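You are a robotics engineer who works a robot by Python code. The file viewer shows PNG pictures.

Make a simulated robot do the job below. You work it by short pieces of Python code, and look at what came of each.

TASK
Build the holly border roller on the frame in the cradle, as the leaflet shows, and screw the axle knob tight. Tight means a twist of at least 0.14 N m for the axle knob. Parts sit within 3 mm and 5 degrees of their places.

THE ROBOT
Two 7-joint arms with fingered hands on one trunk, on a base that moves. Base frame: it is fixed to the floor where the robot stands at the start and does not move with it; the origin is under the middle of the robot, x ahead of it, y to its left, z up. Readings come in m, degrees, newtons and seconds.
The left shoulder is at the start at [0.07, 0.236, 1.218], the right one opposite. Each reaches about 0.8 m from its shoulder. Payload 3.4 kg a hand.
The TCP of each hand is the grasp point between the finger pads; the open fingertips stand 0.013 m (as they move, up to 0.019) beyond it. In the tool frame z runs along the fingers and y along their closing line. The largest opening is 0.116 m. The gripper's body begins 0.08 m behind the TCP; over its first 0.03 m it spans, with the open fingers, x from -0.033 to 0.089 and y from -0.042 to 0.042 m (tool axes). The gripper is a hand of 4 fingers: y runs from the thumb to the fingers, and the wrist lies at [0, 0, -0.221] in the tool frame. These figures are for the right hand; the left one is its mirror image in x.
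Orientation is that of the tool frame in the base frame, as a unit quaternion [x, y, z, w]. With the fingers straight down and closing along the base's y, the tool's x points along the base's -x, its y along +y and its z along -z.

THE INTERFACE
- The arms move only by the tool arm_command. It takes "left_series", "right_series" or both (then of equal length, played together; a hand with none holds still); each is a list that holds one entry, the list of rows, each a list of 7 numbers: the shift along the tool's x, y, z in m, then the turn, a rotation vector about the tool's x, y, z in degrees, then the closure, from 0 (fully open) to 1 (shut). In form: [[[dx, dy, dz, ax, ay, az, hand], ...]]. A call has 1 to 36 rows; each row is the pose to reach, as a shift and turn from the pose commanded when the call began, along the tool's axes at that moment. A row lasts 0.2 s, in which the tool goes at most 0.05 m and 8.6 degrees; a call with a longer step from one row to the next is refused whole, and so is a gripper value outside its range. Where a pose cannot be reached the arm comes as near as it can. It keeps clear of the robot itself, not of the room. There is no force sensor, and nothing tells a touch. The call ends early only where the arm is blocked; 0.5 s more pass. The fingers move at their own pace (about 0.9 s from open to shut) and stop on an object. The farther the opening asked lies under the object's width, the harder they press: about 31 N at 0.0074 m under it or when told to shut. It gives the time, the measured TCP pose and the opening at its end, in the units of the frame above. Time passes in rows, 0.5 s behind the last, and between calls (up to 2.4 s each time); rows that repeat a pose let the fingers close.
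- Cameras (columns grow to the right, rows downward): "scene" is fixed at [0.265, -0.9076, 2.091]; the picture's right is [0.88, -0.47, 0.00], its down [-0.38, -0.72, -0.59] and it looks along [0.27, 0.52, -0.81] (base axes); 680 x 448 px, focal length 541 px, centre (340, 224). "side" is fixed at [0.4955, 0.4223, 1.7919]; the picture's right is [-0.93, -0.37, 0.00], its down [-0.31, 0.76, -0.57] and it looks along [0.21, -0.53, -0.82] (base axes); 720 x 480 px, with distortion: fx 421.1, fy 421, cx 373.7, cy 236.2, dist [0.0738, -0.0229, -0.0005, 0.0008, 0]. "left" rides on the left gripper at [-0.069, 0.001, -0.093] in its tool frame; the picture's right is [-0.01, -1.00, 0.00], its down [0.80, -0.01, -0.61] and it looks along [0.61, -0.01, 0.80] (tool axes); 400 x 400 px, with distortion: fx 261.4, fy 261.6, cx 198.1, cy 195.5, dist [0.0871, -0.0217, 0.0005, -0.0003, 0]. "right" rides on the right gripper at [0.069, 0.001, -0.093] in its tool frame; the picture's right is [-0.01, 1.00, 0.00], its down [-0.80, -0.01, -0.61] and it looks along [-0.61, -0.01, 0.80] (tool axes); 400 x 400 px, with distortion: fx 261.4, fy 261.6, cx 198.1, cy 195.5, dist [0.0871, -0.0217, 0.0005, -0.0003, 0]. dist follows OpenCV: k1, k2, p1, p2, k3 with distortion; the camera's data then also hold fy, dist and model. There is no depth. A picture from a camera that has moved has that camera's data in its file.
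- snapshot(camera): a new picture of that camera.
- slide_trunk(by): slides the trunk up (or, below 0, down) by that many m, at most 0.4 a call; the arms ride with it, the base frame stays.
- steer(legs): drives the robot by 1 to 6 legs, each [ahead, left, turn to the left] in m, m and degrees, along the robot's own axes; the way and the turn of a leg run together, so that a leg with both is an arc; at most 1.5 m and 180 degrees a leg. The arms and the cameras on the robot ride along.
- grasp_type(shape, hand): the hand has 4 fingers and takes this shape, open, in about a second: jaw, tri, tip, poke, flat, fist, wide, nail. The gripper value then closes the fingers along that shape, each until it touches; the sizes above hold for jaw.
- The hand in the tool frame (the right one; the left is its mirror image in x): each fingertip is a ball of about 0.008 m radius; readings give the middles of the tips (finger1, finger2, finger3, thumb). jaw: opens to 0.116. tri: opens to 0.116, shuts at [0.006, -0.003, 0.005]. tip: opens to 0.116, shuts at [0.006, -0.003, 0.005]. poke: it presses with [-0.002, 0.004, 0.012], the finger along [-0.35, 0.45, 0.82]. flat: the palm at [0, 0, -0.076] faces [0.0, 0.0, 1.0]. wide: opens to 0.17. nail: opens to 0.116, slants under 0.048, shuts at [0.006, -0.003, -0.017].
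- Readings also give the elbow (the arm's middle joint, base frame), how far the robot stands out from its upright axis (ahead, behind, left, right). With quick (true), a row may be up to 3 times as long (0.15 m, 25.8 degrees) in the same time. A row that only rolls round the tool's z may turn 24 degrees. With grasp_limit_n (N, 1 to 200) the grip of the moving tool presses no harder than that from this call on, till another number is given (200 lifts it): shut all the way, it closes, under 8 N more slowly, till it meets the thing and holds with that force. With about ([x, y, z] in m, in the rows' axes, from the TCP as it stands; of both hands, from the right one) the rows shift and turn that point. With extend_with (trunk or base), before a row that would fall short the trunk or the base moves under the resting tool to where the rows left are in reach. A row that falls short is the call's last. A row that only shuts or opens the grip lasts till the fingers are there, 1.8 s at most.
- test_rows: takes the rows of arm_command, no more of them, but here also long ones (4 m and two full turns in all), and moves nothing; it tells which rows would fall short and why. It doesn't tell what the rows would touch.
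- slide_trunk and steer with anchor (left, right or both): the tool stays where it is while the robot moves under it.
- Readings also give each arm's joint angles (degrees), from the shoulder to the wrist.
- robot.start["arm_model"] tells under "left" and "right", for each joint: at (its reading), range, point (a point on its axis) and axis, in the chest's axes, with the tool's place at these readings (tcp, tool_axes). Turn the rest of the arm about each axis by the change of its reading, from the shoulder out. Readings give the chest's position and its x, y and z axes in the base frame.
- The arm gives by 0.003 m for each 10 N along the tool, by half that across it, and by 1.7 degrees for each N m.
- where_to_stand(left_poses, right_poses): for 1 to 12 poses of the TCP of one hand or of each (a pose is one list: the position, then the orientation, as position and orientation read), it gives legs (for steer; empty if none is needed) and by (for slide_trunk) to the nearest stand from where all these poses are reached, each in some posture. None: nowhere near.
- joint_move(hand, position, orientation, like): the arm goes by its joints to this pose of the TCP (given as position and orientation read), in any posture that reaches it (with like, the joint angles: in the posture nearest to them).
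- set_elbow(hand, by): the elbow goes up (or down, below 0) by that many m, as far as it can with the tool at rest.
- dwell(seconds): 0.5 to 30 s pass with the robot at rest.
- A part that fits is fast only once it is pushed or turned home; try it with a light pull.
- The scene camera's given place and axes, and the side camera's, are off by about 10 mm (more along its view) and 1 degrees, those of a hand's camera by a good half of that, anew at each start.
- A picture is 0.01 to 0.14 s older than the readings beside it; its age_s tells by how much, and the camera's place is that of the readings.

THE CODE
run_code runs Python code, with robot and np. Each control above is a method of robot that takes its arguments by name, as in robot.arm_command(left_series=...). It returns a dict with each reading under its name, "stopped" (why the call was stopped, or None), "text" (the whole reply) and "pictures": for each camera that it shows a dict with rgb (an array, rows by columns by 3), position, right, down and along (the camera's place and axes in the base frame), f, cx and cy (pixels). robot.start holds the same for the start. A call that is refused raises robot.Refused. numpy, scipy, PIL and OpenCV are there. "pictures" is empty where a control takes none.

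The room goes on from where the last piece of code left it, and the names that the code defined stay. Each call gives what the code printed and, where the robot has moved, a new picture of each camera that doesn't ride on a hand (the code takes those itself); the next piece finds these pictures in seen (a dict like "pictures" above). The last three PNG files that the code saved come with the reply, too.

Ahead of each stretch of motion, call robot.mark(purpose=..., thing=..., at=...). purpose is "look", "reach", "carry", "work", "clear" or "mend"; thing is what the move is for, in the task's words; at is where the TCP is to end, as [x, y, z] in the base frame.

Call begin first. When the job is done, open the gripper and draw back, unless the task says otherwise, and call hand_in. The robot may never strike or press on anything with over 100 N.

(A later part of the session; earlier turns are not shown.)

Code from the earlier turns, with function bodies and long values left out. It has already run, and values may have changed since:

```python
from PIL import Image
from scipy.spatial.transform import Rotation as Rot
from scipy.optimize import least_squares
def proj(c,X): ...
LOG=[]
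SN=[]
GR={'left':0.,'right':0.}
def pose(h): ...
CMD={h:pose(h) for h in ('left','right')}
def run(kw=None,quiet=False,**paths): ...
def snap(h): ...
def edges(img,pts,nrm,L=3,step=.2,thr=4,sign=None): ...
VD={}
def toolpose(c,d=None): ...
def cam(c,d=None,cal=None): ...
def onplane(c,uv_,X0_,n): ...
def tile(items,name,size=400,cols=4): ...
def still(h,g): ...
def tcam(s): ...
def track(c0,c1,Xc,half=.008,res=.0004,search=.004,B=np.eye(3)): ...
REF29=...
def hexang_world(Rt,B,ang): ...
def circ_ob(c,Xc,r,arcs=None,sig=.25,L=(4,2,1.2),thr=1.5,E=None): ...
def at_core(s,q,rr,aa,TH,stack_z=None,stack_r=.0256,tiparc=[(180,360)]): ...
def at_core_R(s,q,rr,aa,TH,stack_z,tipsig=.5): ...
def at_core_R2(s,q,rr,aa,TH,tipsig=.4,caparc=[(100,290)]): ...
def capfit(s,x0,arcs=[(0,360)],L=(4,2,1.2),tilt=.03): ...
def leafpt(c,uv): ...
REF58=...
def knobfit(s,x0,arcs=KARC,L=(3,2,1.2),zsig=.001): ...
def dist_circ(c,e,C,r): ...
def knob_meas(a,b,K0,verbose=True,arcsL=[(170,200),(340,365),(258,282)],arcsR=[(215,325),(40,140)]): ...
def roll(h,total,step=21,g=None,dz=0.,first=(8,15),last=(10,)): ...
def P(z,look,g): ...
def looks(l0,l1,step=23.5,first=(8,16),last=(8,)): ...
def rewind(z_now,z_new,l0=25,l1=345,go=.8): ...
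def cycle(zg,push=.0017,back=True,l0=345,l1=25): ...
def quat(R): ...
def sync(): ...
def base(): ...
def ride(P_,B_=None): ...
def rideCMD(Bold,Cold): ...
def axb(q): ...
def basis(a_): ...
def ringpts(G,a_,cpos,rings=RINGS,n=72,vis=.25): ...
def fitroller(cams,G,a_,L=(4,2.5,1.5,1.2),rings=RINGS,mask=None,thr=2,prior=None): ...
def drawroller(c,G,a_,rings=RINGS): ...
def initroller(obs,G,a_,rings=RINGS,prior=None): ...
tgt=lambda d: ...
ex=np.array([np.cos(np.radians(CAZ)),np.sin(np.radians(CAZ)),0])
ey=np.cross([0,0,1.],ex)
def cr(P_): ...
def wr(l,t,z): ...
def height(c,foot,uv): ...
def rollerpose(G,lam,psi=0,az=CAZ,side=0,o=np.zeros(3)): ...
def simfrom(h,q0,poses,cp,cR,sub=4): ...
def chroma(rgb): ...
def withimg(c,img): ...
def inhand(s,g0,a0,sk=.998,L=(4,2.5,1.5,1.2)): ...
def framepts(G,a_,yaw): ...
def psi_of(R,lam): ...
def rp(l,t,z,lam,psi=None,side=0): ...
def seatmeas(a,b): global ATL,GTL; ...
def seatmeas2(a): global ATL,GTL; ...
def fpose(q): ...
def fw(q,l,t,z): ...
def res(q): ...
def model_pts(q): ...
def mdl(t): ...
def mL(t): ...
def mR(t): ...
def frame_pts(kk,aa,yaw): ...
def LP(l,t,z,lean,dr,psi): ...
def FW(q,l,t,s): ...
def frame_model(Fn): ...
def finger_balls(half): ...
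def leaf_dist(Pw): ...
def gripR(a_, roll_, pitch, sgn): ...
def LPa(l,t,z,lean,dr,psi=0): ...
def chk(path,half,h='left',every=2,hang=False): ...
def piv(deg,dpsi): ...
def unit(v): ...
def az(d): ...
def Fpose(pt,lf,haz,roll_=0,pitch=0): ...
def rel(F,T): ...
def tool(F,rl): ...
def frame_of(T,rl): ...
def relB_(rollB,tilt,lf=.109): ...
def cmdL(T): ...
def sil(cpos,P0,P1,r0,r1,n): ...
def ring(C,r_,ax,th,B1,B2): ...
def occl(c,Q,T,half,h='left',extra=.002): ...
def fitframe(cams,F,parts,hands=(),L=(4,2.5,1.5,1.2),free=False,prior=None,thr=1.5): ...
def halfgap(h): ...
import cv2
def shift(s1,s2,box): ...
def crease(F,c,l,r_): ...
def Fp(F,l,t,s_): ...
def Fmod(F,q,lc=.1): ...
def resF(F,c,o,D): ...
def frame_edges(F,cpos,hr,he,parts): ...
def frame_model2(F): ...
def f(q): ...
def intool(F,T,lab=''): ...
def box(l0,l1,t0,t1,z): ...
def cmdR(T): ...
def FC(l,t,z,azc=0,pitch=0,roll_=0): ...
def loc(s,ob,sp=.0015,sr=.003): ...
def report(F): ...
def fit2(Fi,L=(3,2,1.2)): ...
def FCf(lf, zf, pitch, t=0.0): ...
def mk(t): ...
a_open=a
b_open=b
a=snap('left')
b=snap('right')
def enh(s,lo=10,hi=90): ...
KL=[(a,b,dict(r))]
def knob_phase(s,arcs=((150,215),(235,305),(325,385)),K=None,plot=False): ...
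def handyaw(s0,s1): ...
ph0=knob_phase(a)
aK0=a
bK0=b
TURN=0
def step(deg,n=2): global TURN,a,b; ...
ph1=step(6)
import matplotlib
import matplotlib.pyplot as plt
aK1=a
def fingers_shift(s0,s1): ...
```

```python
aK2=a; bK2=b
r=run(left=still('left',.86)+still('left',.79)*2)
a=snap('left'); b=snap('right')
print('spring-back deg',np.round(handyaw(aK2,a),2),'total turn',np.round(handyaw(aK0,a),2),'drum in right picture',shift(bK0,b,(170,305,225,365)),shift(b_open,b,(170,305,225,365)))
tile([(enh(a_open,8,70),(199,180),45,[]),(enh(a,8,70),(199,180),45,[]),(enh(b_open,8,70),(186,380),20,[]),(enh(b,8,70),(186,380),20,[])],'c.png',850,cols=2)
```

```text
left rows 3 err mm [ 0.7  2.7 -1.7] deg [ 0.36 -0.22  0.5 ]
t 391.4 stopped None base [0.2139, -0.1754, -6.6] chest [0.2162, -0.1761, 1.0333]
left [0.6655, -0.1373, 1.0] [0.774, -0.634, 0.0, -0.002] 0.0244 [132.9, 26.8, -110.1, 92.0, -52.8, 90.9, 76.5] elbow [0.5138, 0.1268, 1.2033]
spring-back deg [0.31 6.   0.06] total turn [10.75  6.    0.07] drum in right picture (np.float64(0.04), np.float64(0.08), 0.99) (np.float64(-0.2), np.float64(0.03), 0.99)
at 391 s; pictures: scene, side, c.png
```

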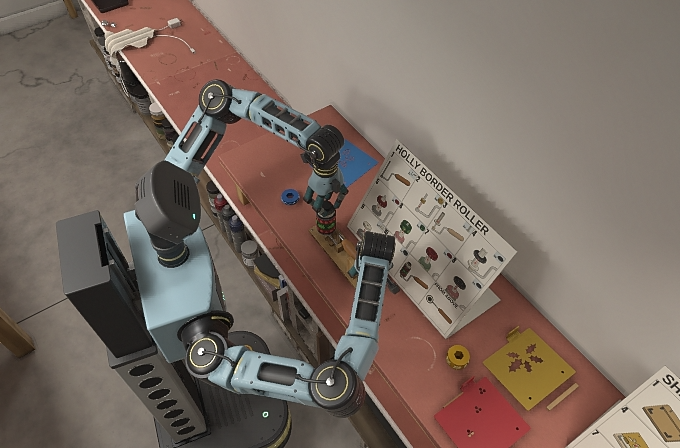

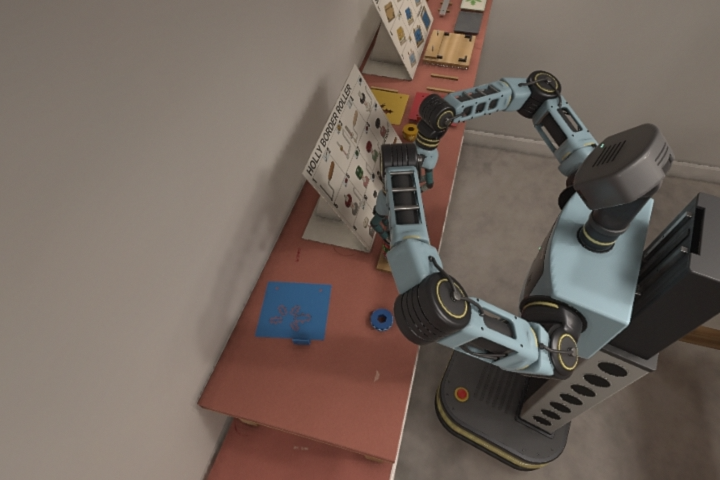

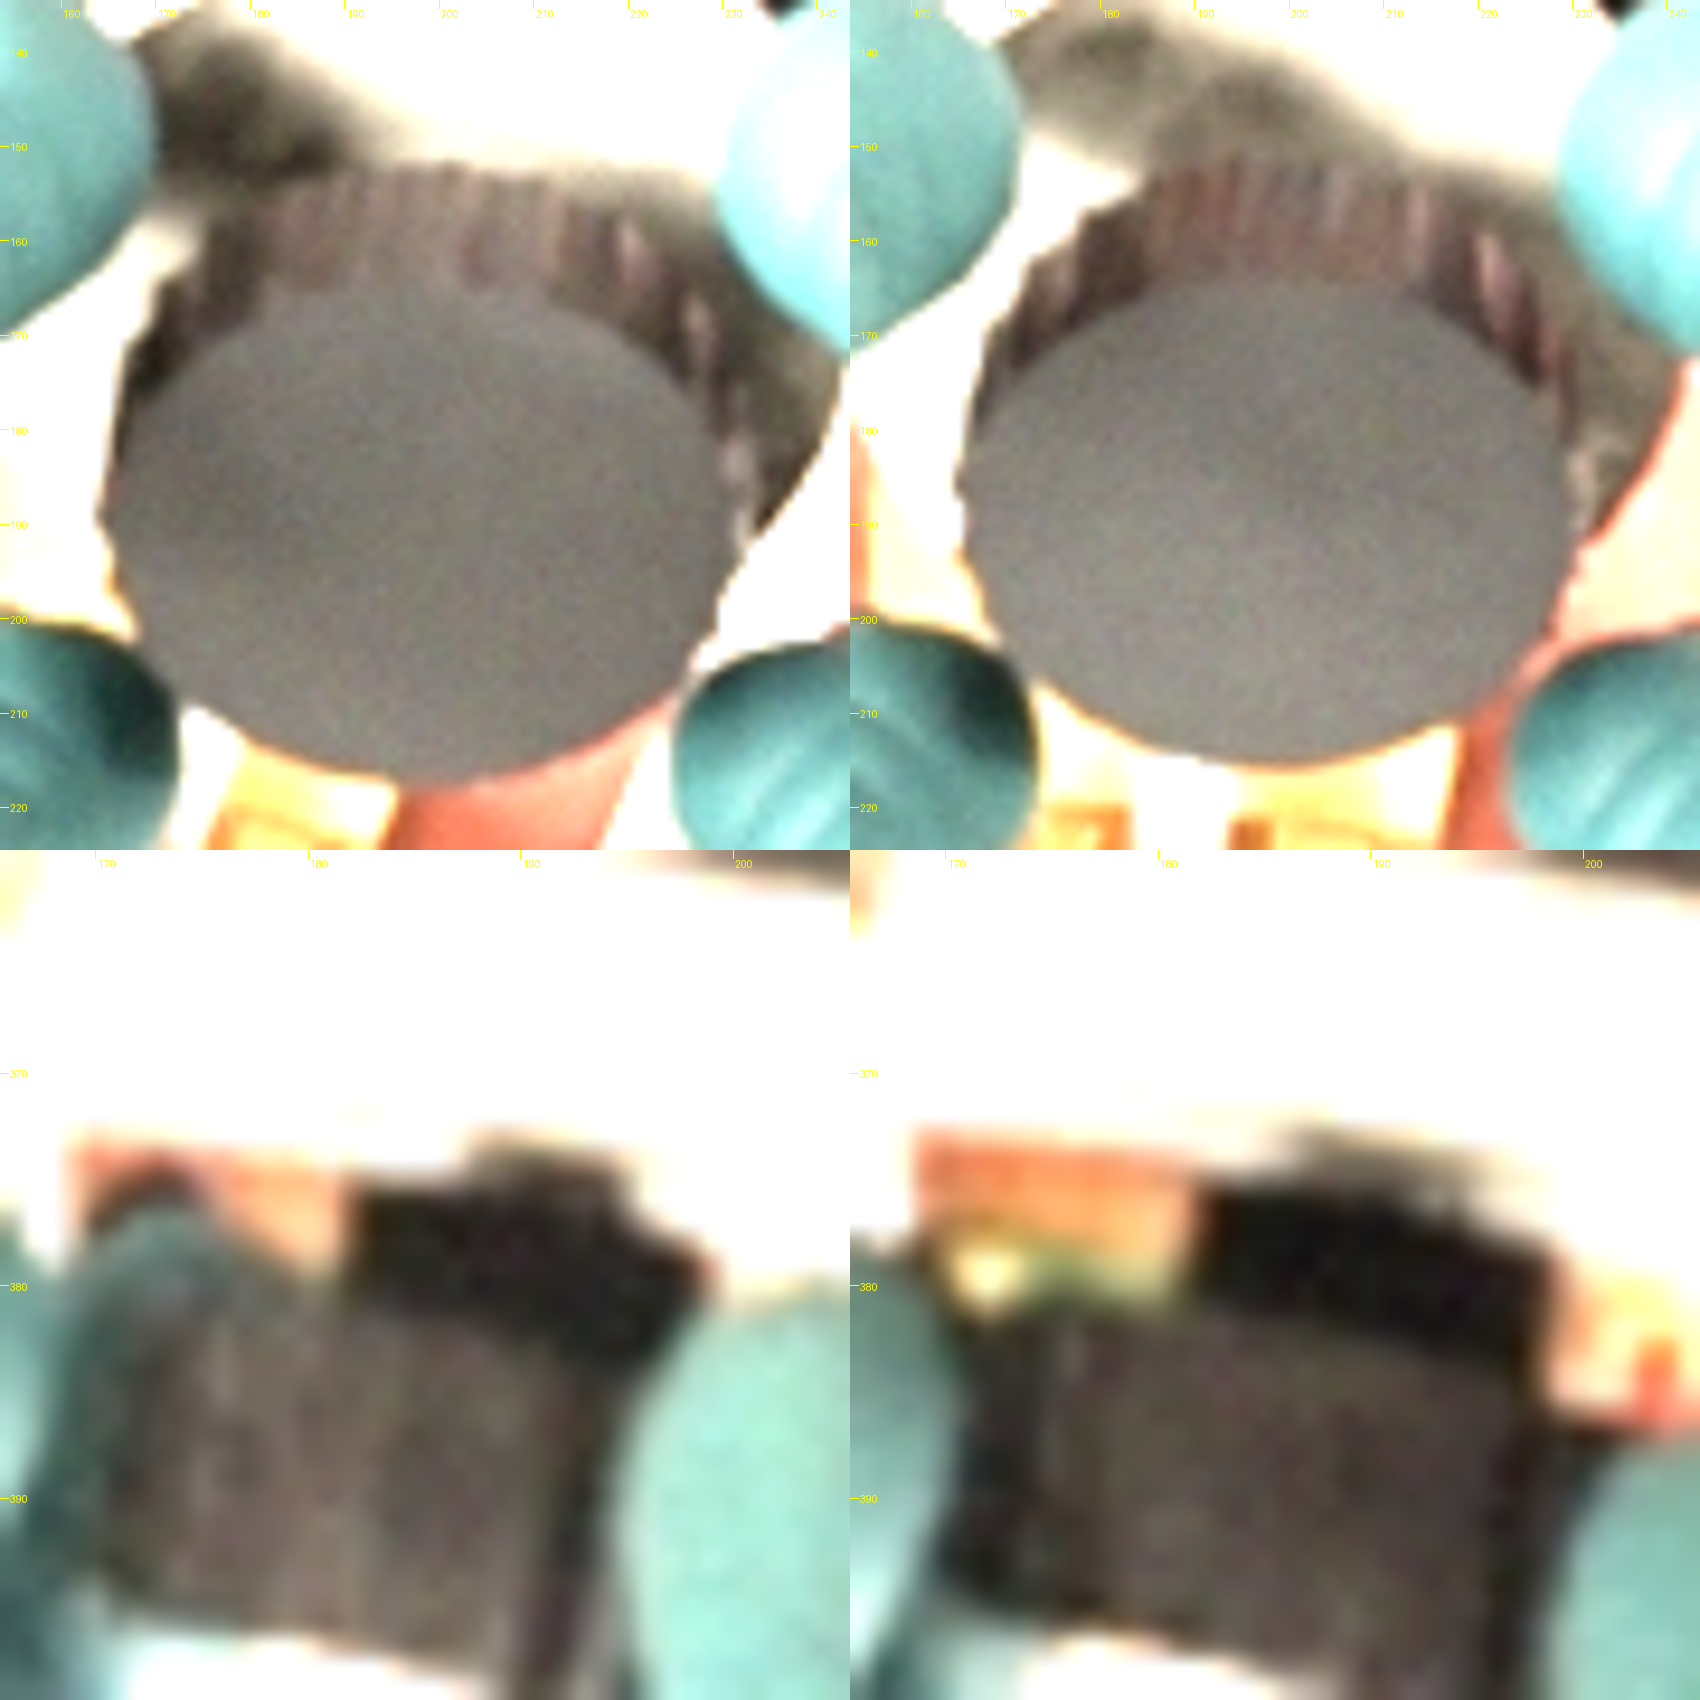

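```python
a_open2=a; b_open2=b
p0,R0_=CMD['left']; p1=p0+[0,0,-.001]
r=run(left=[(p1,R0_,.84),(p1,R0_,1.),(p1,R0_,1.)]+[(p1,R0_@Rot.from_euler('z',d,degrees=True).as_matrix(),1.) for d in (3,6,8)],kw=dict(grasp_limit_n=18))
a=snap('left'); b=snap('right'); print(r['left_fingertips'])
print('commanded 8, camera',np.round(handyaw(a_open2,a),2),'drum in right picture',shift(b_open2,b,(170,305,225,365)),'handle',shift(b_open2,b,(165,185,225,240)))
tile([(enh(a),(199,185),50,[]),(b,(200,290),110,[])],'c.png',800,cols=2)
```

```text
left rows 6 err mm [ 2.4  1.4 -2.8] deg [0.26 0.01 0.54]
t 395.6 stopped None base [0.2139, -0.1755, -6.6] chest [0.2165, -0.1766, 1.0333]
left [0.6672, -0.1386, 0.9979] [0.728, -0.686, -0.001, 0.0] 0.0068 [131.6, 27.3, -108.7, 92.4, -53.8, 91.3, 69.2] elbow [0.5163, 0.127, 1.1945]
[[-0.0189, 0.0059, 0.0021], [0.02, 0.0072, 0.0018], [0.0191, -0.0104, 0.0038], [-0.0196, -0.0022, -0.0004]]
commanded 8, camera [7.8  5.   0.16] drum in right picture (np.float64(-1.8), np.float64(-0.28), 0.97) handle (np.float64(0.15), np.float64(0.35), 0.99)
at 396 s; pictures: scene, side, c.png
```

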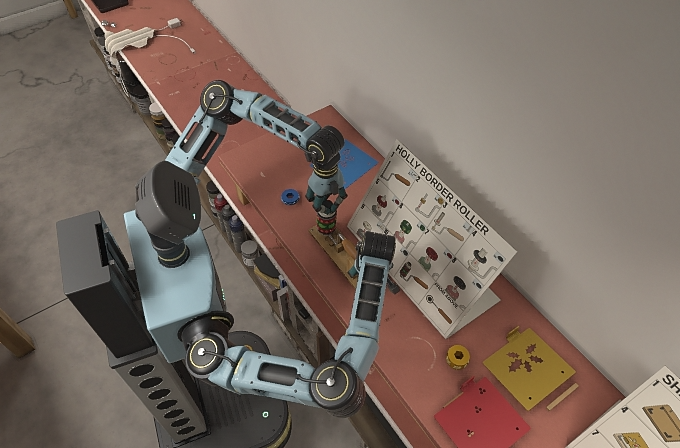

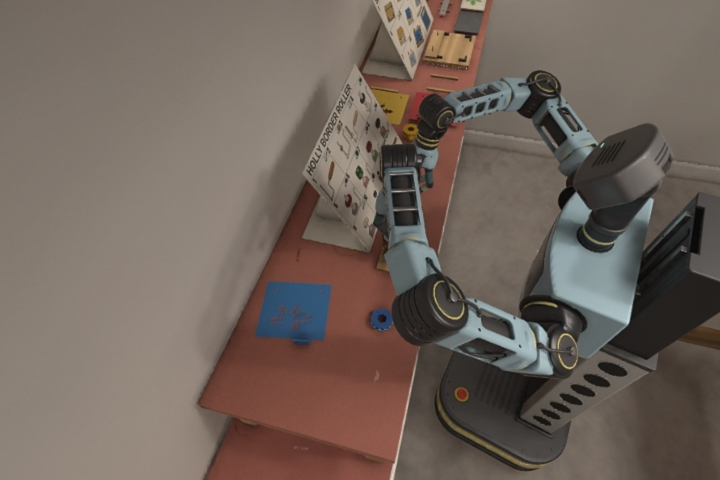

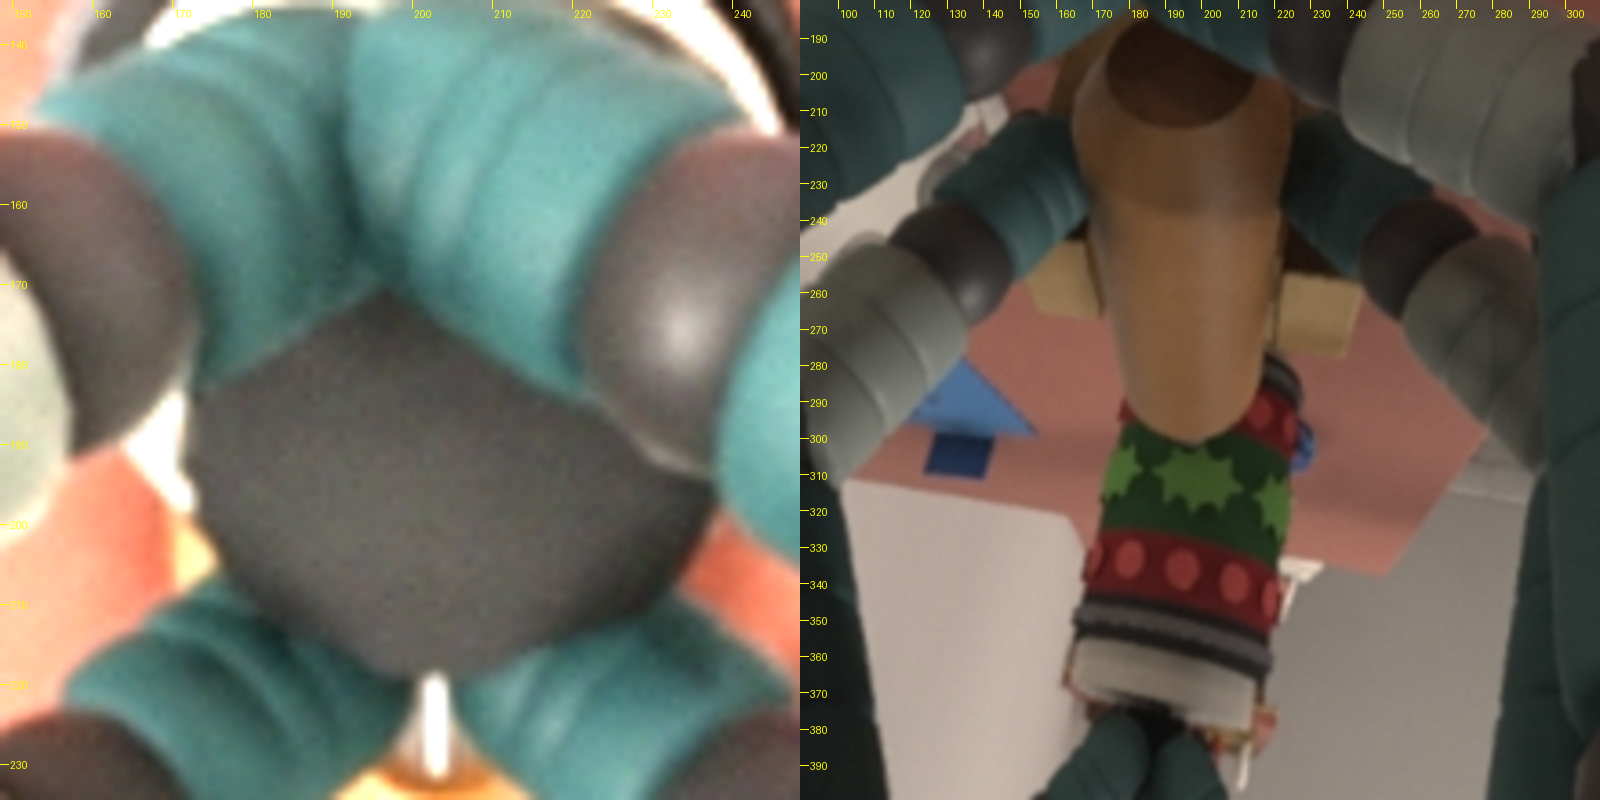

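```python
import inspect
a_closed2=snap('left'); b_closed2=snap('right')
pm0,Rm0=pose('left')
robot.mark(purpose='clear',thing='axle knob',at=[0.667,-0.139,0.998])
r=run(left=still('left',.79))
a_open3=snap('left'); b_open3=snap('right')
pm1,Rm1=pose('left')
print('spring-back camera',handyaw(a_closed2,a_open3),'reading',np.degrees(Rot.from_matrix(Rm1@Rm0.T).as_rotvec()).round(2),(pm1-pm0).round(4))
print('knob phase closed',np.round(knob_phase(a_closed2)[:4],2),'open',np.round(knob_phase(a_open3)[:4],2),'before',np.round(knob_phase(a_open2)[:4],2))
print('camera turn open2->open3',handyaw(a_open2,a_open3))
Image.fromarray(np.hstack([cv2.resize(x['rgb'],(700,700),interpolation=cv2.INTER_CUBIC) for x in (a_open2,a_open3)])).save('t1.png')
Image.fromarray(np.hstack([cv2.resize(x['rgb'],(700,700),interpolation=cv2.INTER_CUBIC) for x in (b_open2,b_open3)])).save('t2.png')
```

```text
left rows 1 err mm [ 1.   2.4 -1.7] deg [0.42 0.17 0.63]
t 399.2 stopped None base [0.2138, -0.1754, -6.6] chest [0.2164, -0.1764, 1.0338]
left [0.6658, -0.1376, 0.999] [0.728, -0.685, -0.003, 0.0] 0.0315 [131.6, 27.1, -108.7, 91.9, -53.8, 91.7, 69.0] elbow [0.5163, 0.127, 1.1945]
spring-back camera (np.float64(-0.2169684747770389), 7, np.float64(0.09965077116414482)) reading [0.16 0.17 0.08] [-0.0014  0.001   0.0011]
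knob phase closed [ -1.53   0.08   0.35 167.  ] open [  0.19   0.06   0.1  192.  ] before [ -7.29   0.05   0.19 174.  ]
camera turn open2->open3 (np.float64(7.732919901688043), 5, np.float64(0.12193381626108818))
at 399 s; pictures: scene, side, t1.png, t2.png
```

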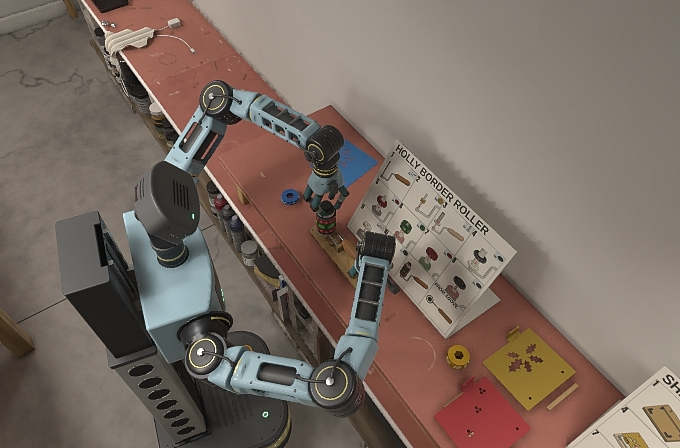

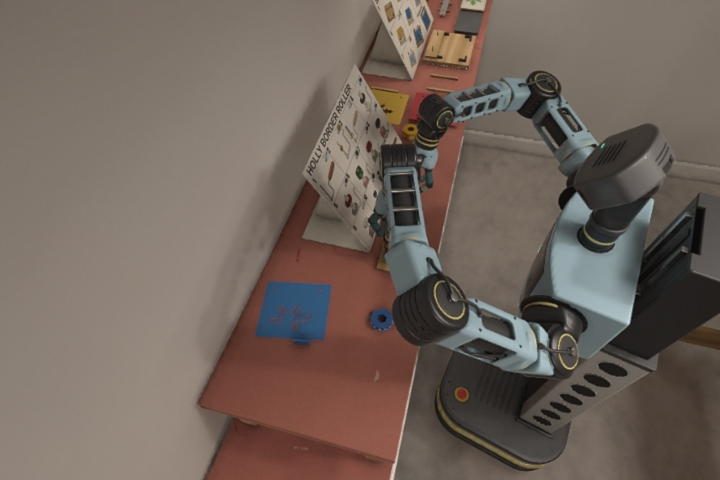

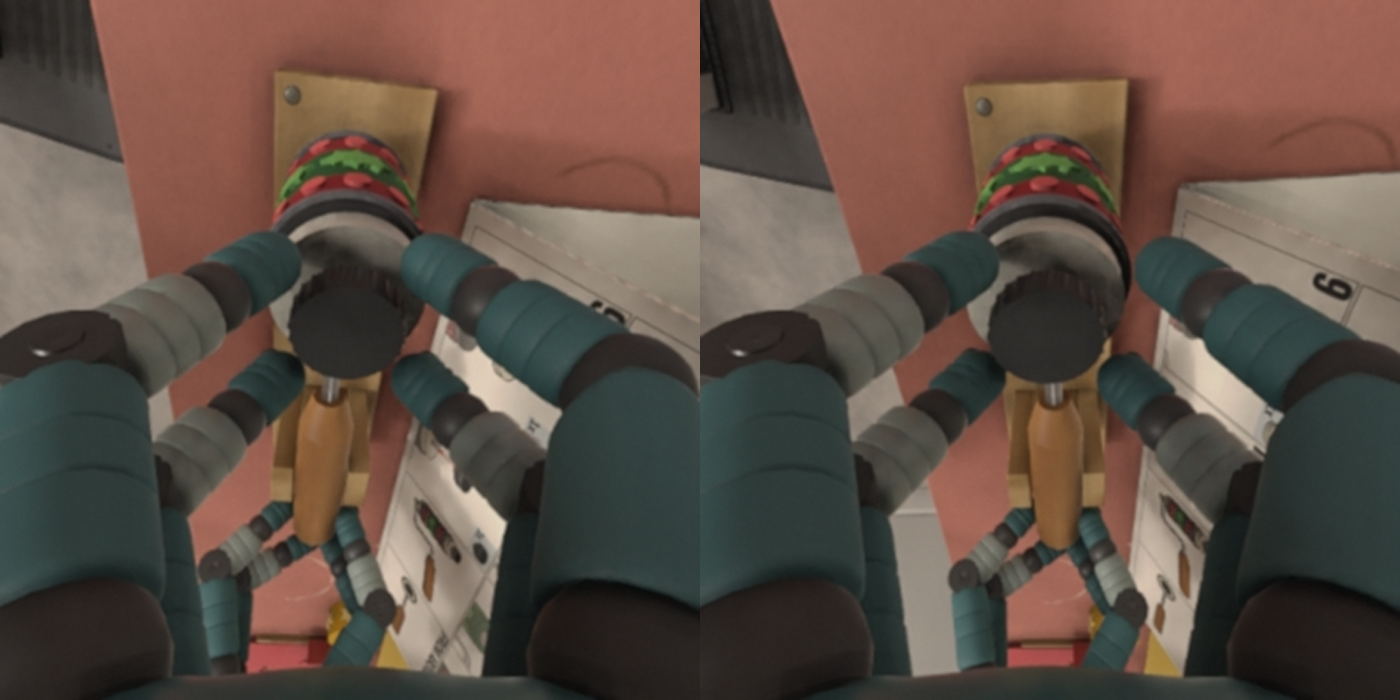

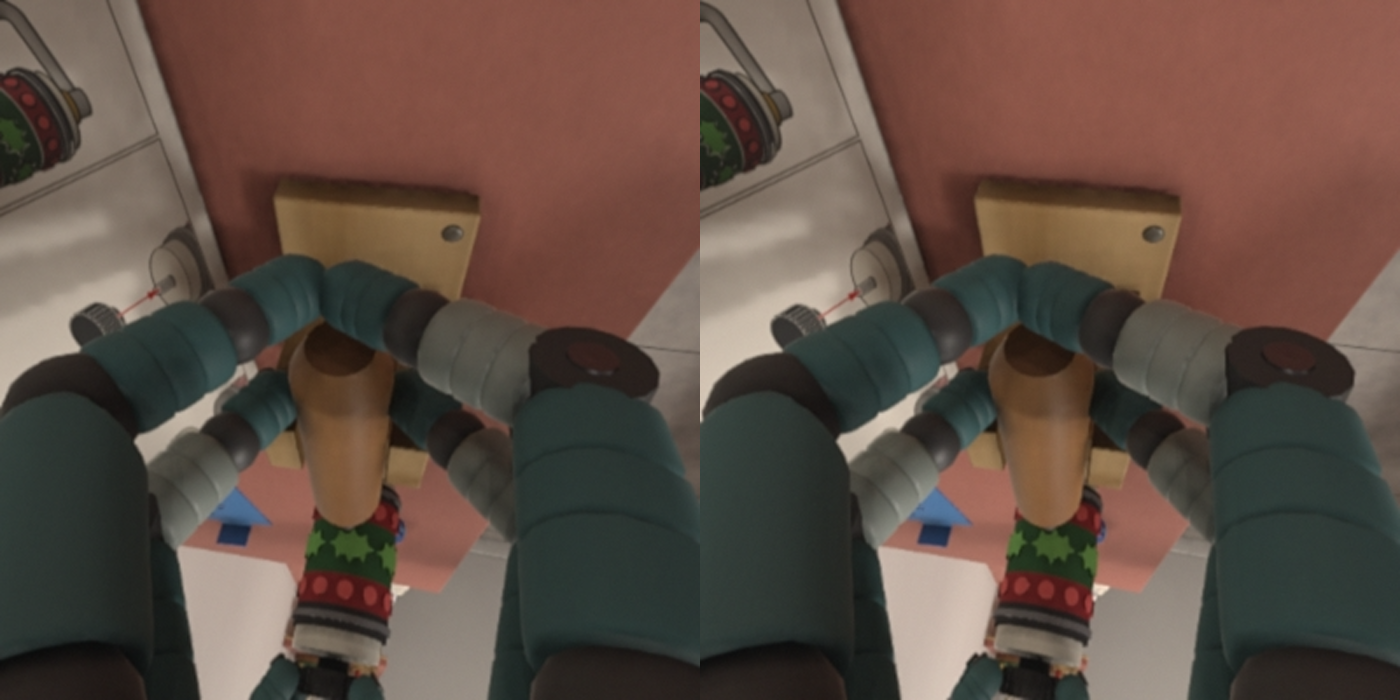

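```python
print(r['left_fingertips']); print(r['right_fingertips'])
def knob_centre(s,K=None,arcs=((150,215),(235,305),(325,385))):
    ct=tcam(s); K=np.array([0,0,-.0005]) if K is None else K
    th=np.radians(np.arange(0,360,1.))
    for L_ in (5,3,2,2):
        Q=K+.0150*np.c_[np.cos(th),np.sin(th),0*th]; p=proj(ct,Q); c0=proj(ct,K)[0]; tg=np.roll(p,-1,0)-np.roll(p,1,0); nr=np.c_[tg[:,1],-tg[:,0]]; nr/=np.linalg.norm(nr,axis=1)[:,None]; nr*=np.sign(((p-c0)*nr).sum(1))[:,None]
        e,ok=edges(np.sqrt(s['rgb'].astype(np.float32))*16,p,nr,L_,thr=3); an=np.degrees(np.arctan2(-(p-c0)[:,1],(p-c0)[:,0]))%360
        ok&=np.any([((an-a0)%360)<=((a1-a0)%360) for a0,a1 in arcs],axis=0)
        W=onplane(ct,e[ok],K,np.array([0,0,1.]))-K; rr_=np.hypot(W[:,0],W[:,1]); t=np.arctan2(W[:,1],W[:,0])
        A=np.c_[np.ones_like(t),np.cos(t),np.sin(t)]
        x=least_squares(lambda x:(A@x-rr_*1e3),[15,0,0],loss='soft_l1',f_scale=.15).x; K=K+[x[1]*1e-3,x[2]*1e-3,0]
    return K,x[0],p,e[ok]
K,rk,p,e=knob_centre(a_open3); print(K,rk)
pm,Rm=pose('left'); print('knob by readings',Rm.T@(np.array([.6645,-.1394,.9985])-pm))
tile([(enh(a_open3,5,160),p.mean(0),60,p[::10])],'t1.png',size=700)
for L in LOG[-8:]: print(L['t'],L['left_grip_width'],L['left_fingertips'])
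print(robot.start['arm_model']['left'])
```

```text
[[-0.0193, 0.021, 0.005], [0.019, 0.0198, 0.0046], [0.0186, -0.0217, 0.0044], [-0.0185, -0.0274, 0.0045]]
[[0.019, 0.0011, -0.0036], [-0.0195, 0.0175, 0.003], [-0.0192, -0.0194, 0.0033], [0.0192, -0.0087, -0.0008]]
[ 0.0004  0.0005 -0.0005] 15.199025059948488
knob by readings [0.0017 0.0014 0.0005]
378.0 0.0275 [[-0.0189, 0.0232, 0.0048], [0.0187, 0.0217, 0.0055], [0.0192, -0.0212, 0.0044], [-0.0171, -0.0224, 0.0052]]
379.4 0.0246 [[-0.0192, 0.0212, 0.0048], [0.0196, 0.021, 0.0054], [0.0189, -0.0208, 0.0041], [-0.0179, -0.0202, 0.0047]]
382.1 0.0026 [[-0.0195, 0.0099, 0.0041], [0.019, 0.0087, 0.0055], [0.0194, -0.0081, 0.0042], [-0.0205, -0.0074, 0.0038]]
385.0 0.0026 [[-0.0195, 0.0099, 0.0041], [0.0194, 0.0077, 0.004], [0.019, -0.0106, 0.0038], [-0.0201, -0.0059, 0.0043]]
387.8 0.0019 [[-0.0195, 0.0099, 0.0041], [0.0195, 0.0044, 0.0041], [0.019, -0.0106, 0.0038], [-0.0206, -0.0057, 0.0036]]
391.4 0.0244 [[-0.0188, 0.02, 0.0036], [0.0188, 0.0206, 0.0046], [0.0189, -0.02, 0.0057], [-0.019, -0.02, 0.0052]]
395.6 0.0068 [[-0.0189, 0.0059, 0.0021], [0.02, 0.0072, 0.0018], [0.0191, -0.0104, 0.0038], [-0.0196, -0.0022, -0.0004]]
399.2 0.0315 [[-0.0193, 0.021, 0.005], [0.019, 0.0198, 0.0046], [0.0186, -0.0217, 0.0044], [-0.0185, -0.0274, 0.0045]]
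{'at': [103.89, 27.76, -75.0, 85.71, -78.57, 111.94, -28.19], 'range': [[-66.0, 170.0], [-23.0, 147.0], [-147.0, 147.0], [2.0, 144.0], [-164.0, 164.0], [-115.0, 115.0], [-172.0, 172.0]], 'point': [[0.067, 0.1695, 0.0002], [0.067, 0.2364, 0.0002], [0.1374, 0.2746, 0.0178], [0.3125, 0.3393, 0.0692], [0.3787, 0.275, 0.111], [0.4688, 0.1063, 0.1885], [0.469, 0.1063, 0.1335]], 'axis': [[0.0, -1.0, 0.0003], [-0.2425, 0.0003, 0.9702], [-0.8585, -0.4658, -0.2144], [0.3511, -0.2293, -0.9078], [-0.4368, 0.8175, -0.3754], [0.8813, 0.4725, 0.0033], [-0.0038, 0.0002, 1.0]], 'slides': [False, False, False, False, False, False, False], 'tcp': [0.4697, 0.1063, -0.0329], 'tool_axes': [[-1.0, -0.0001, -0.0038], [-0.0001, 1.0, -0.0002], [0.0038, -0.0002, -1.0]]}
at 399 s; pictures: t1.png
```

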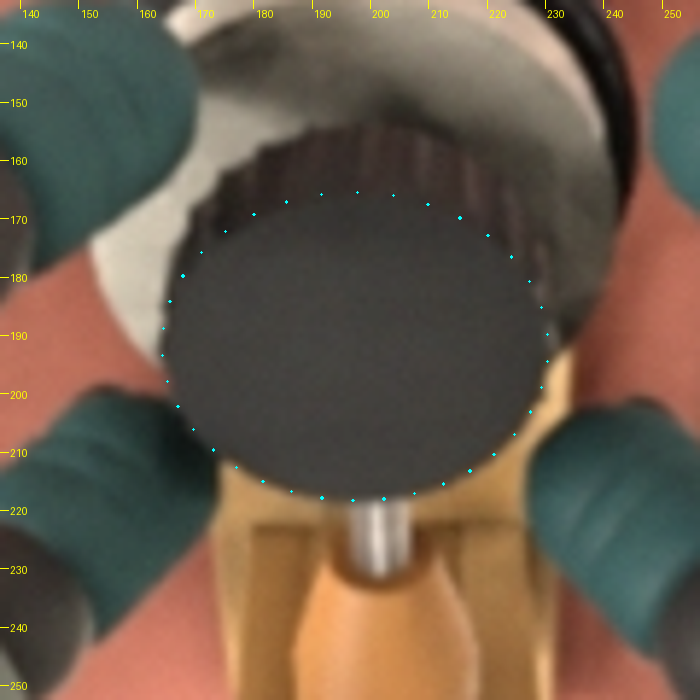

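```python
p0,R0_=CMD['left']; d=R0_@np.array([K[0]+.019,K[1],0]); d[2]=0
robot.mark(purpose='reach',thing='axle knob',at=[float(x) for x in pose('left')[0]+d])
pth=[(p0+d*f,R0_,.64) for f in (0.0,.3,.75,1.)]
r=run(left=pth)
a4=snap('left'); b4=snap('right')
K4,rk,p,e=knob_centre(a4,K=np.array([-.019,0,-.0005])); print(K4,rk,r['left_fingertips'])
tile([(enh(a4,5,160),p.mean(0),70,p[::10]),(b4,(200,200),200,None)],'t1.png',size=700)
```

```text
left rows 4 err mm [ 1.   2.3 -0.8] deg [0.42 0.17 0.63]
t 401.2 stopped None base [0.2139, -0.1754, -6.6] chest [0.2152, -0.1759, 1.0323]
left [0.6663, -0.1571, 0.9999] [0.728, -0.685, -0.003, 0.0] 0.0417 [130.8, 23.6, -108.0, 89.4, -53.3, 91.4, 70.1] elbow [0.5225, 0.112, 1.1997]
[-0.0188 -0.0005 -0.0005] 15.132934786933989 [[-0.0187, 0.0291, 0.004], [0.0194, 0.0299, 0.0037], [0.0196, -0.0279, 0.0042], [-0.0183, -0.029, 0.0053]]
at 401 s; pictures: scene, side, t1.png
```

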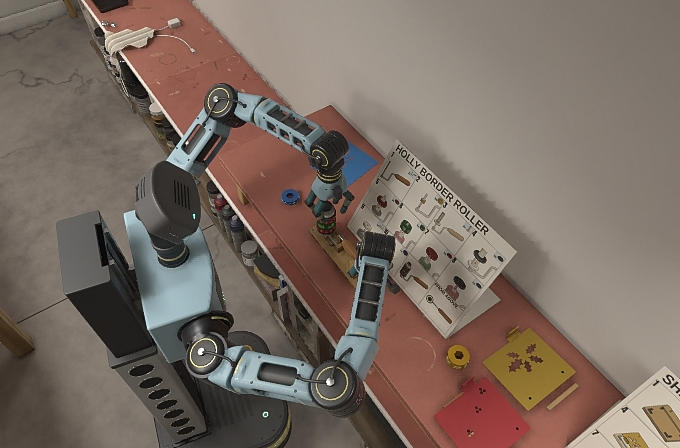

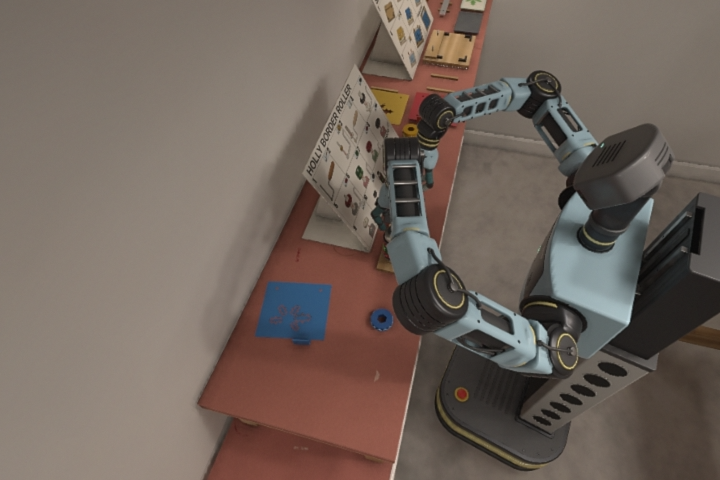

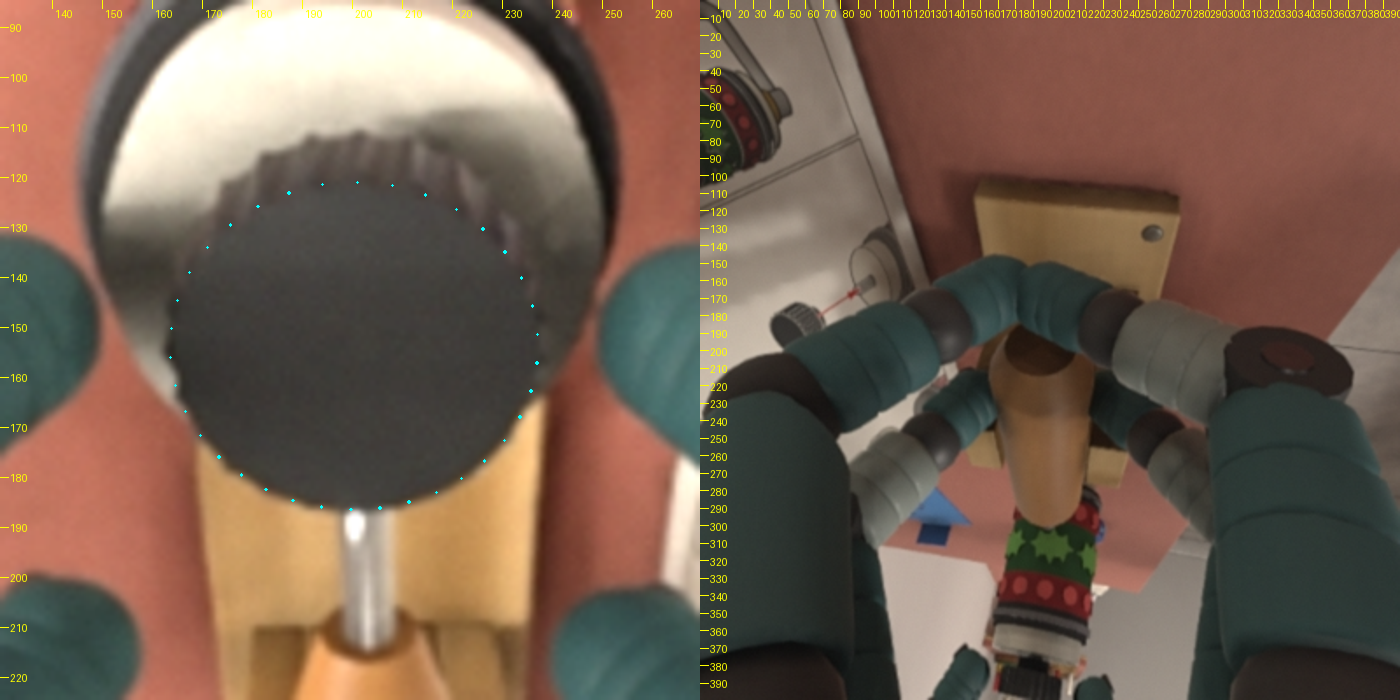

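```python
p0,R0_=CMD['left']; p1=p0+np.array([0,0,-.0017])+R0_@np.array([0,-.0004,0])
robot.mark(purpose='work',thing='axle knob',at=[float(x) for x in pose('left')[0]+p1-p0])
r=run(left=[(p1,R0_,.66),(p1,R0_,1.)],kw=dict(grasp_limit_n=20))
a5=snap('left'); b5=snap('right')
K5,rk,p,e=knob_centre(a5,K=K4,arcs=((200,340),(60,120))); print(K5,rk,r['left_fingertips'])
print('drum in right picture',shift(b4,b5,(170,305,225,350)),'handle',shift(b4,b5,(165,185,225,240)))
print(handyaw(a4,a5))
tile([(enh(a5,5,160),p.mean(0),70,p[::10]),(b5,(200,200),200,None)],'t1.png',size=700)
```

```text
left rows 2 err mm [ 2.3  2.5 -2. ] deg [0.42 0.17 0.54]
t 402.6 stopped None base [0.2139, -0.1754, -6.6] chest [0.2152, -0.1758, 1.0323]
left [0.668, -0.1569, 0.997] [0.728, -0.686, -0.003, 0.0] 0.0248 [130.7, 23.7, -108.1, 89.6, -53.5, 91.1, 70.1] elbow [0.5219, 0.1137, 1.1984]
[-0.017   0.0003 -0.0005] 15.207312753942562 [[-0.0186, 0.0242, 0.0045], [0.0185, 0.0142, 0.0049], [0.019, -0.014, 0.005], [-0.0184, -0.0218, 0.0041]]
drum in right picture (np.float64(0.2), np.float64(0.03), 0.99) handle (np.float64(0.0), np.float64(0.0), 1.0)
(np.float64(0.0077823830571522945), 6, np.float64(0.08115948727012423))
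at 403 s; pictures: scene, side, t1.png
```

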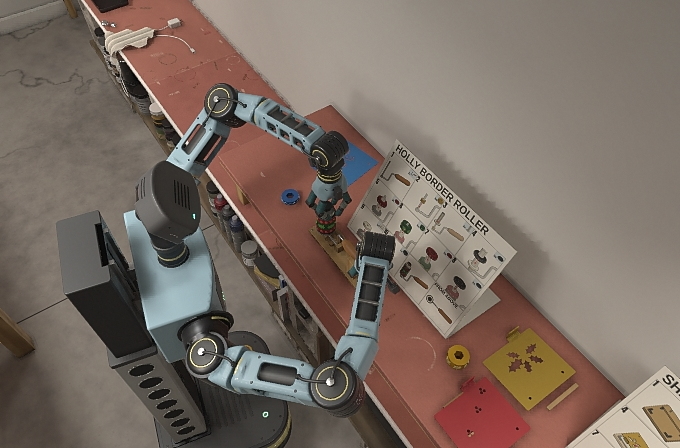

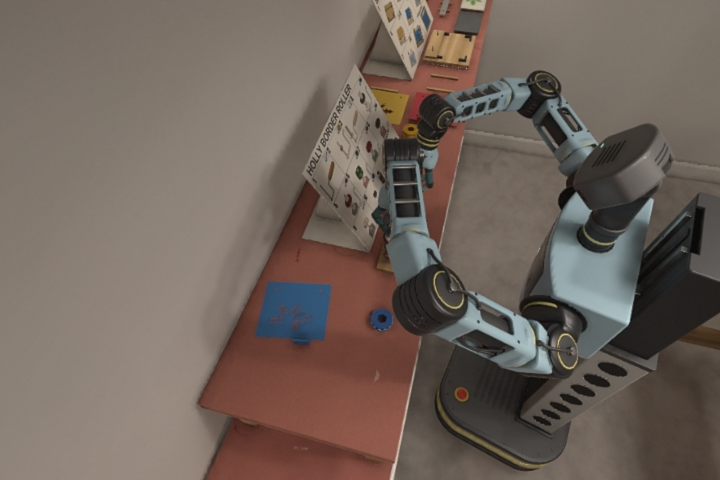

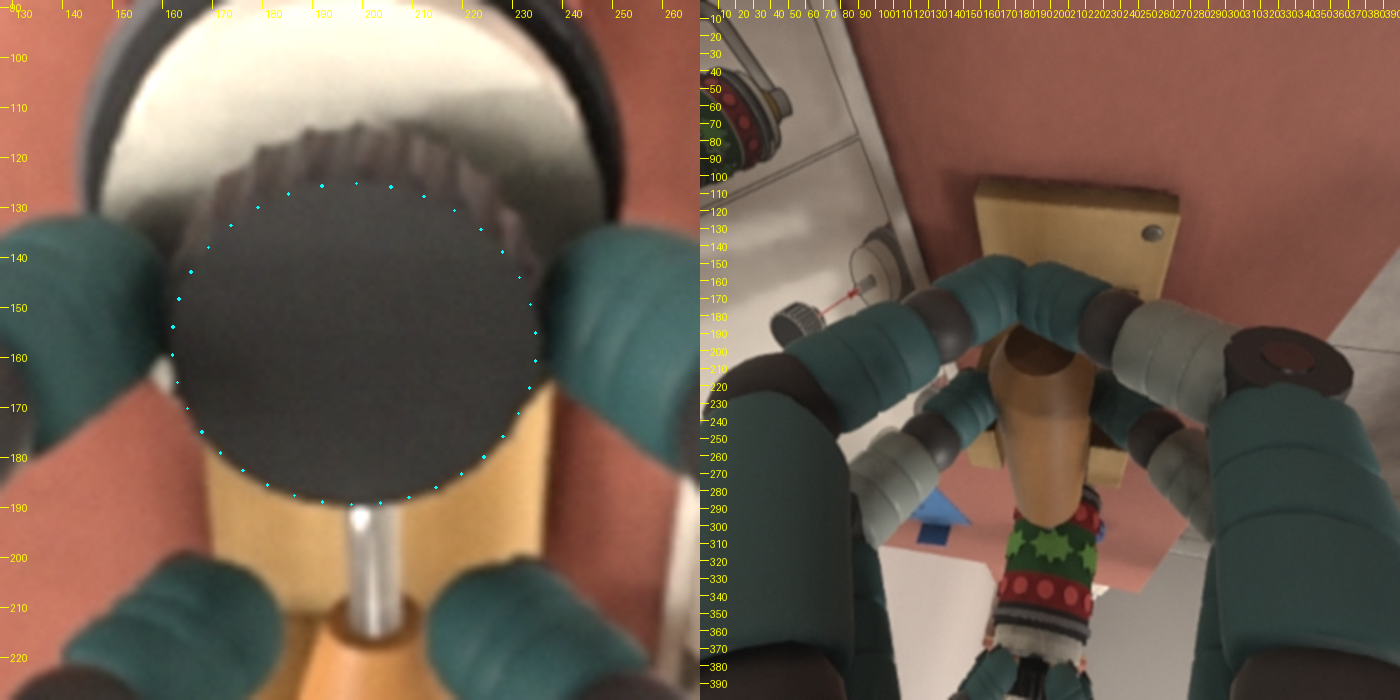

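```python
KP=np.array([-.0185,.0003,0])
def twist(deg,n=3):
    p0,R0_=CMD['left']; c0=p0+R0_@KP; out=[]
    for i in range(n):
        R_=R0_@Rot.from_euler('z',deg*(i+1)/n,degrees=True).as_matrix(); out.append((c0-R_@KP,R_,1.))
    return run(left=out)
r=twist(10)
a6=snap('left'); b6=snap('right')
K6,rk,p,e=knob_centre(a6,K=K5,arcs=((200,340),(60,120))); print(K6,rk,r['left_fingertips'])
print('drum in right picture',shift(b5,b6,(170,305,225,350)),'handle',shift(b5,b6,(165,185,225,240)))
print('camera turn',handyaw(a5,a6))
for s_,K_ in ((a4,K4),(a5,K5),(a6,K6)): print(np.round(knob_phase(s_,arcs=((200,340),),K=K_)[:4],2))
tile([(enh(a5,5,160),p.mean(0),60,None),(enh(a6,5,160),p.mean(0),60,None),(a6,(200,200),200,None),(b6,(200,200),200,None)],'t1.png',size=650,cols=2)
```

```text
left rows 3 err mm [ 2.1  2.8 -2.5] deg [ 0.18 -0.08  0.9 ]
t 405.8 stopped None base [0.2139, -0.1754, -6.6] chest [0.2152, -0.1758, 1.0323]
left [0.6646, -0.1566, 0.9965] [-0.668, 0.745, 0.0, 0.0] 0.0182 [129.5, 24.3, -106.3, 90.3, -54.6, 91.8, 61.4] elbow [0.5246, 0.1142, 1.1922]
[-0.0178 -0.0001 -0.0005] 15.286528104277114 [[-0.0188, 0.0207, 0.0044], [0.0189, 0.0048, 0.0046], [0.0191, -0.0056, 0.0042], [-0.0187, -0.0198, 0.0045]]
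drum in right picture (np.float64(-0.95), np.float64(-0.2), 0.99) handle (np.float64(0.49), np.float64(0.13), 0.99)
camera turn (np.float64(9.729796549211727), 4, np.float64(0.04410432916757401))
[ -0.01   0.05   0.03 135.  ]
[ -0.06   0.05   0.03 135.  ]
[  6.2    0.05   0.04 135.  ]
at 406 s; pictures: scene, side, t1.png
```

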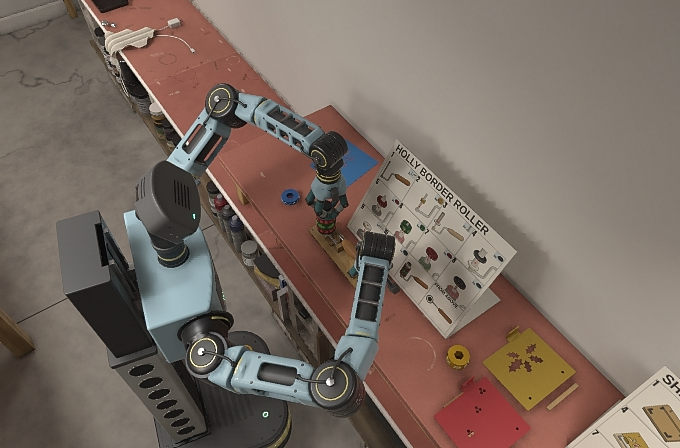

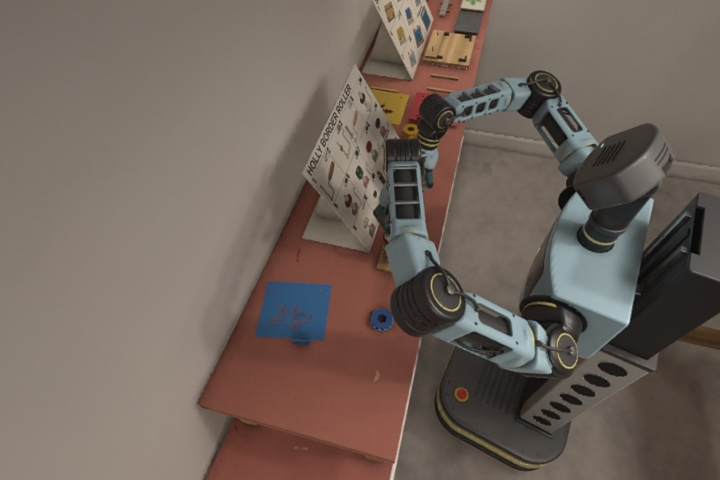

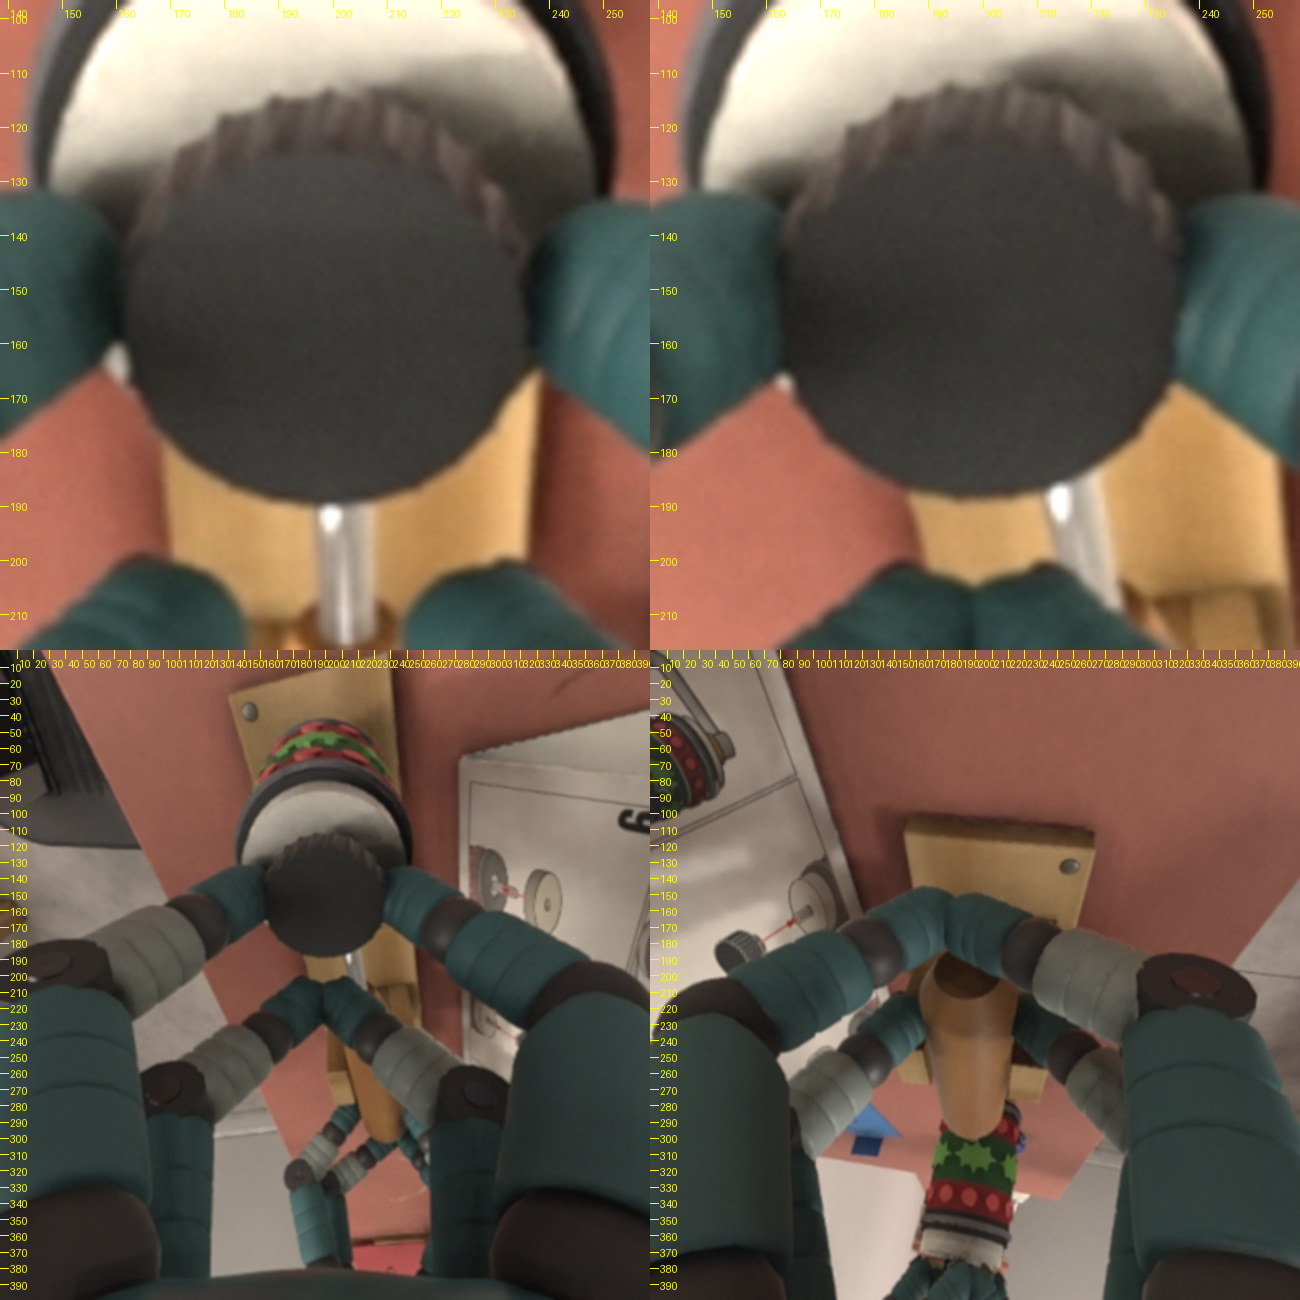

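```python
p0,R0_=CMD['left']; c0=p0+R0_@KP; out=[(p0,R0_,1.)]
for dg in (2.5,5.5,8):
    R_=R0_@Rot.from_euler('z',dg,degrees=True).as_matrix(); out.append((c0-R_@KP,R_,1.))
r=run(left=out,kw=dict(grasp_limit_n=32))
a7=snap('left'); b7=snap('right')
K7,rk,p,e=knob_centre(a7,K=K6,arcs=((200,340),(60,120))); print(K7,rk,r['left_fingertips'])
print('drum in right picture',shift(b5,b7,(170,305,225,350)),'handle',shift(b5,b7,(165,185,225,240)))
print('camera turn',handyaw(a6,a7),handyaw(a5,a7))
for s_,K_ in ((a6,K6),(a7,K7)): print(np.round(knob_phase(s_,arcs=((200,340),),K=K_)[:4],2))
tile([(enh(a6,5,160),p.mean(0),60,None),(enh(a7,5,160),p.mean(0),60,None),(a7,(200,200),200,None),(b7,(200,200),200,None)],'t1.png',size=650,cols=2)
```

```text
left rows 4 err mm [ 2.1  2.1 -3.3] deg [0.22 0.25 1.01]
t 409.2 stopped None base [0.2139, -0.1754, -6.6] chest [0.2152, -0.176, 1.0323]
left [0.662, -0.1568, 0.9957] [-0.615, 0.789, 0.002, -0.002] 0.0184 [128.6, 24.9, -104.8, 90.9, -55.4, 92.5, 54.5] elbow [0.5253, 0.1163, 1.1907]
[-0.0175  0.     -0.0005] 15.238619694790318 [[-0.0188, 0.0204, 0.0042], [0.0187, 0.005, 0.0037], [0.0192, -0.0044, 0.0042], [-0.0189, -0.0198, 0.0026]]
drum in right picture (np.float64(-0.92), np.float64(-0.26), 0.99) handle (np.float64(0.94), np.float64(0.28), 0.99)
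camera turn (np.float64(7.763068217937715), 6, np.float64(0.07841295366848064)) (np.float64(17.488903429639443), 4, np.float64(0.05642579207013654))
[  6.2    0.05   0.04 135.  ]
[  2.65   0.07   0.04 135.  ]
at 409 s; pictures: scene, side, t1.png
```

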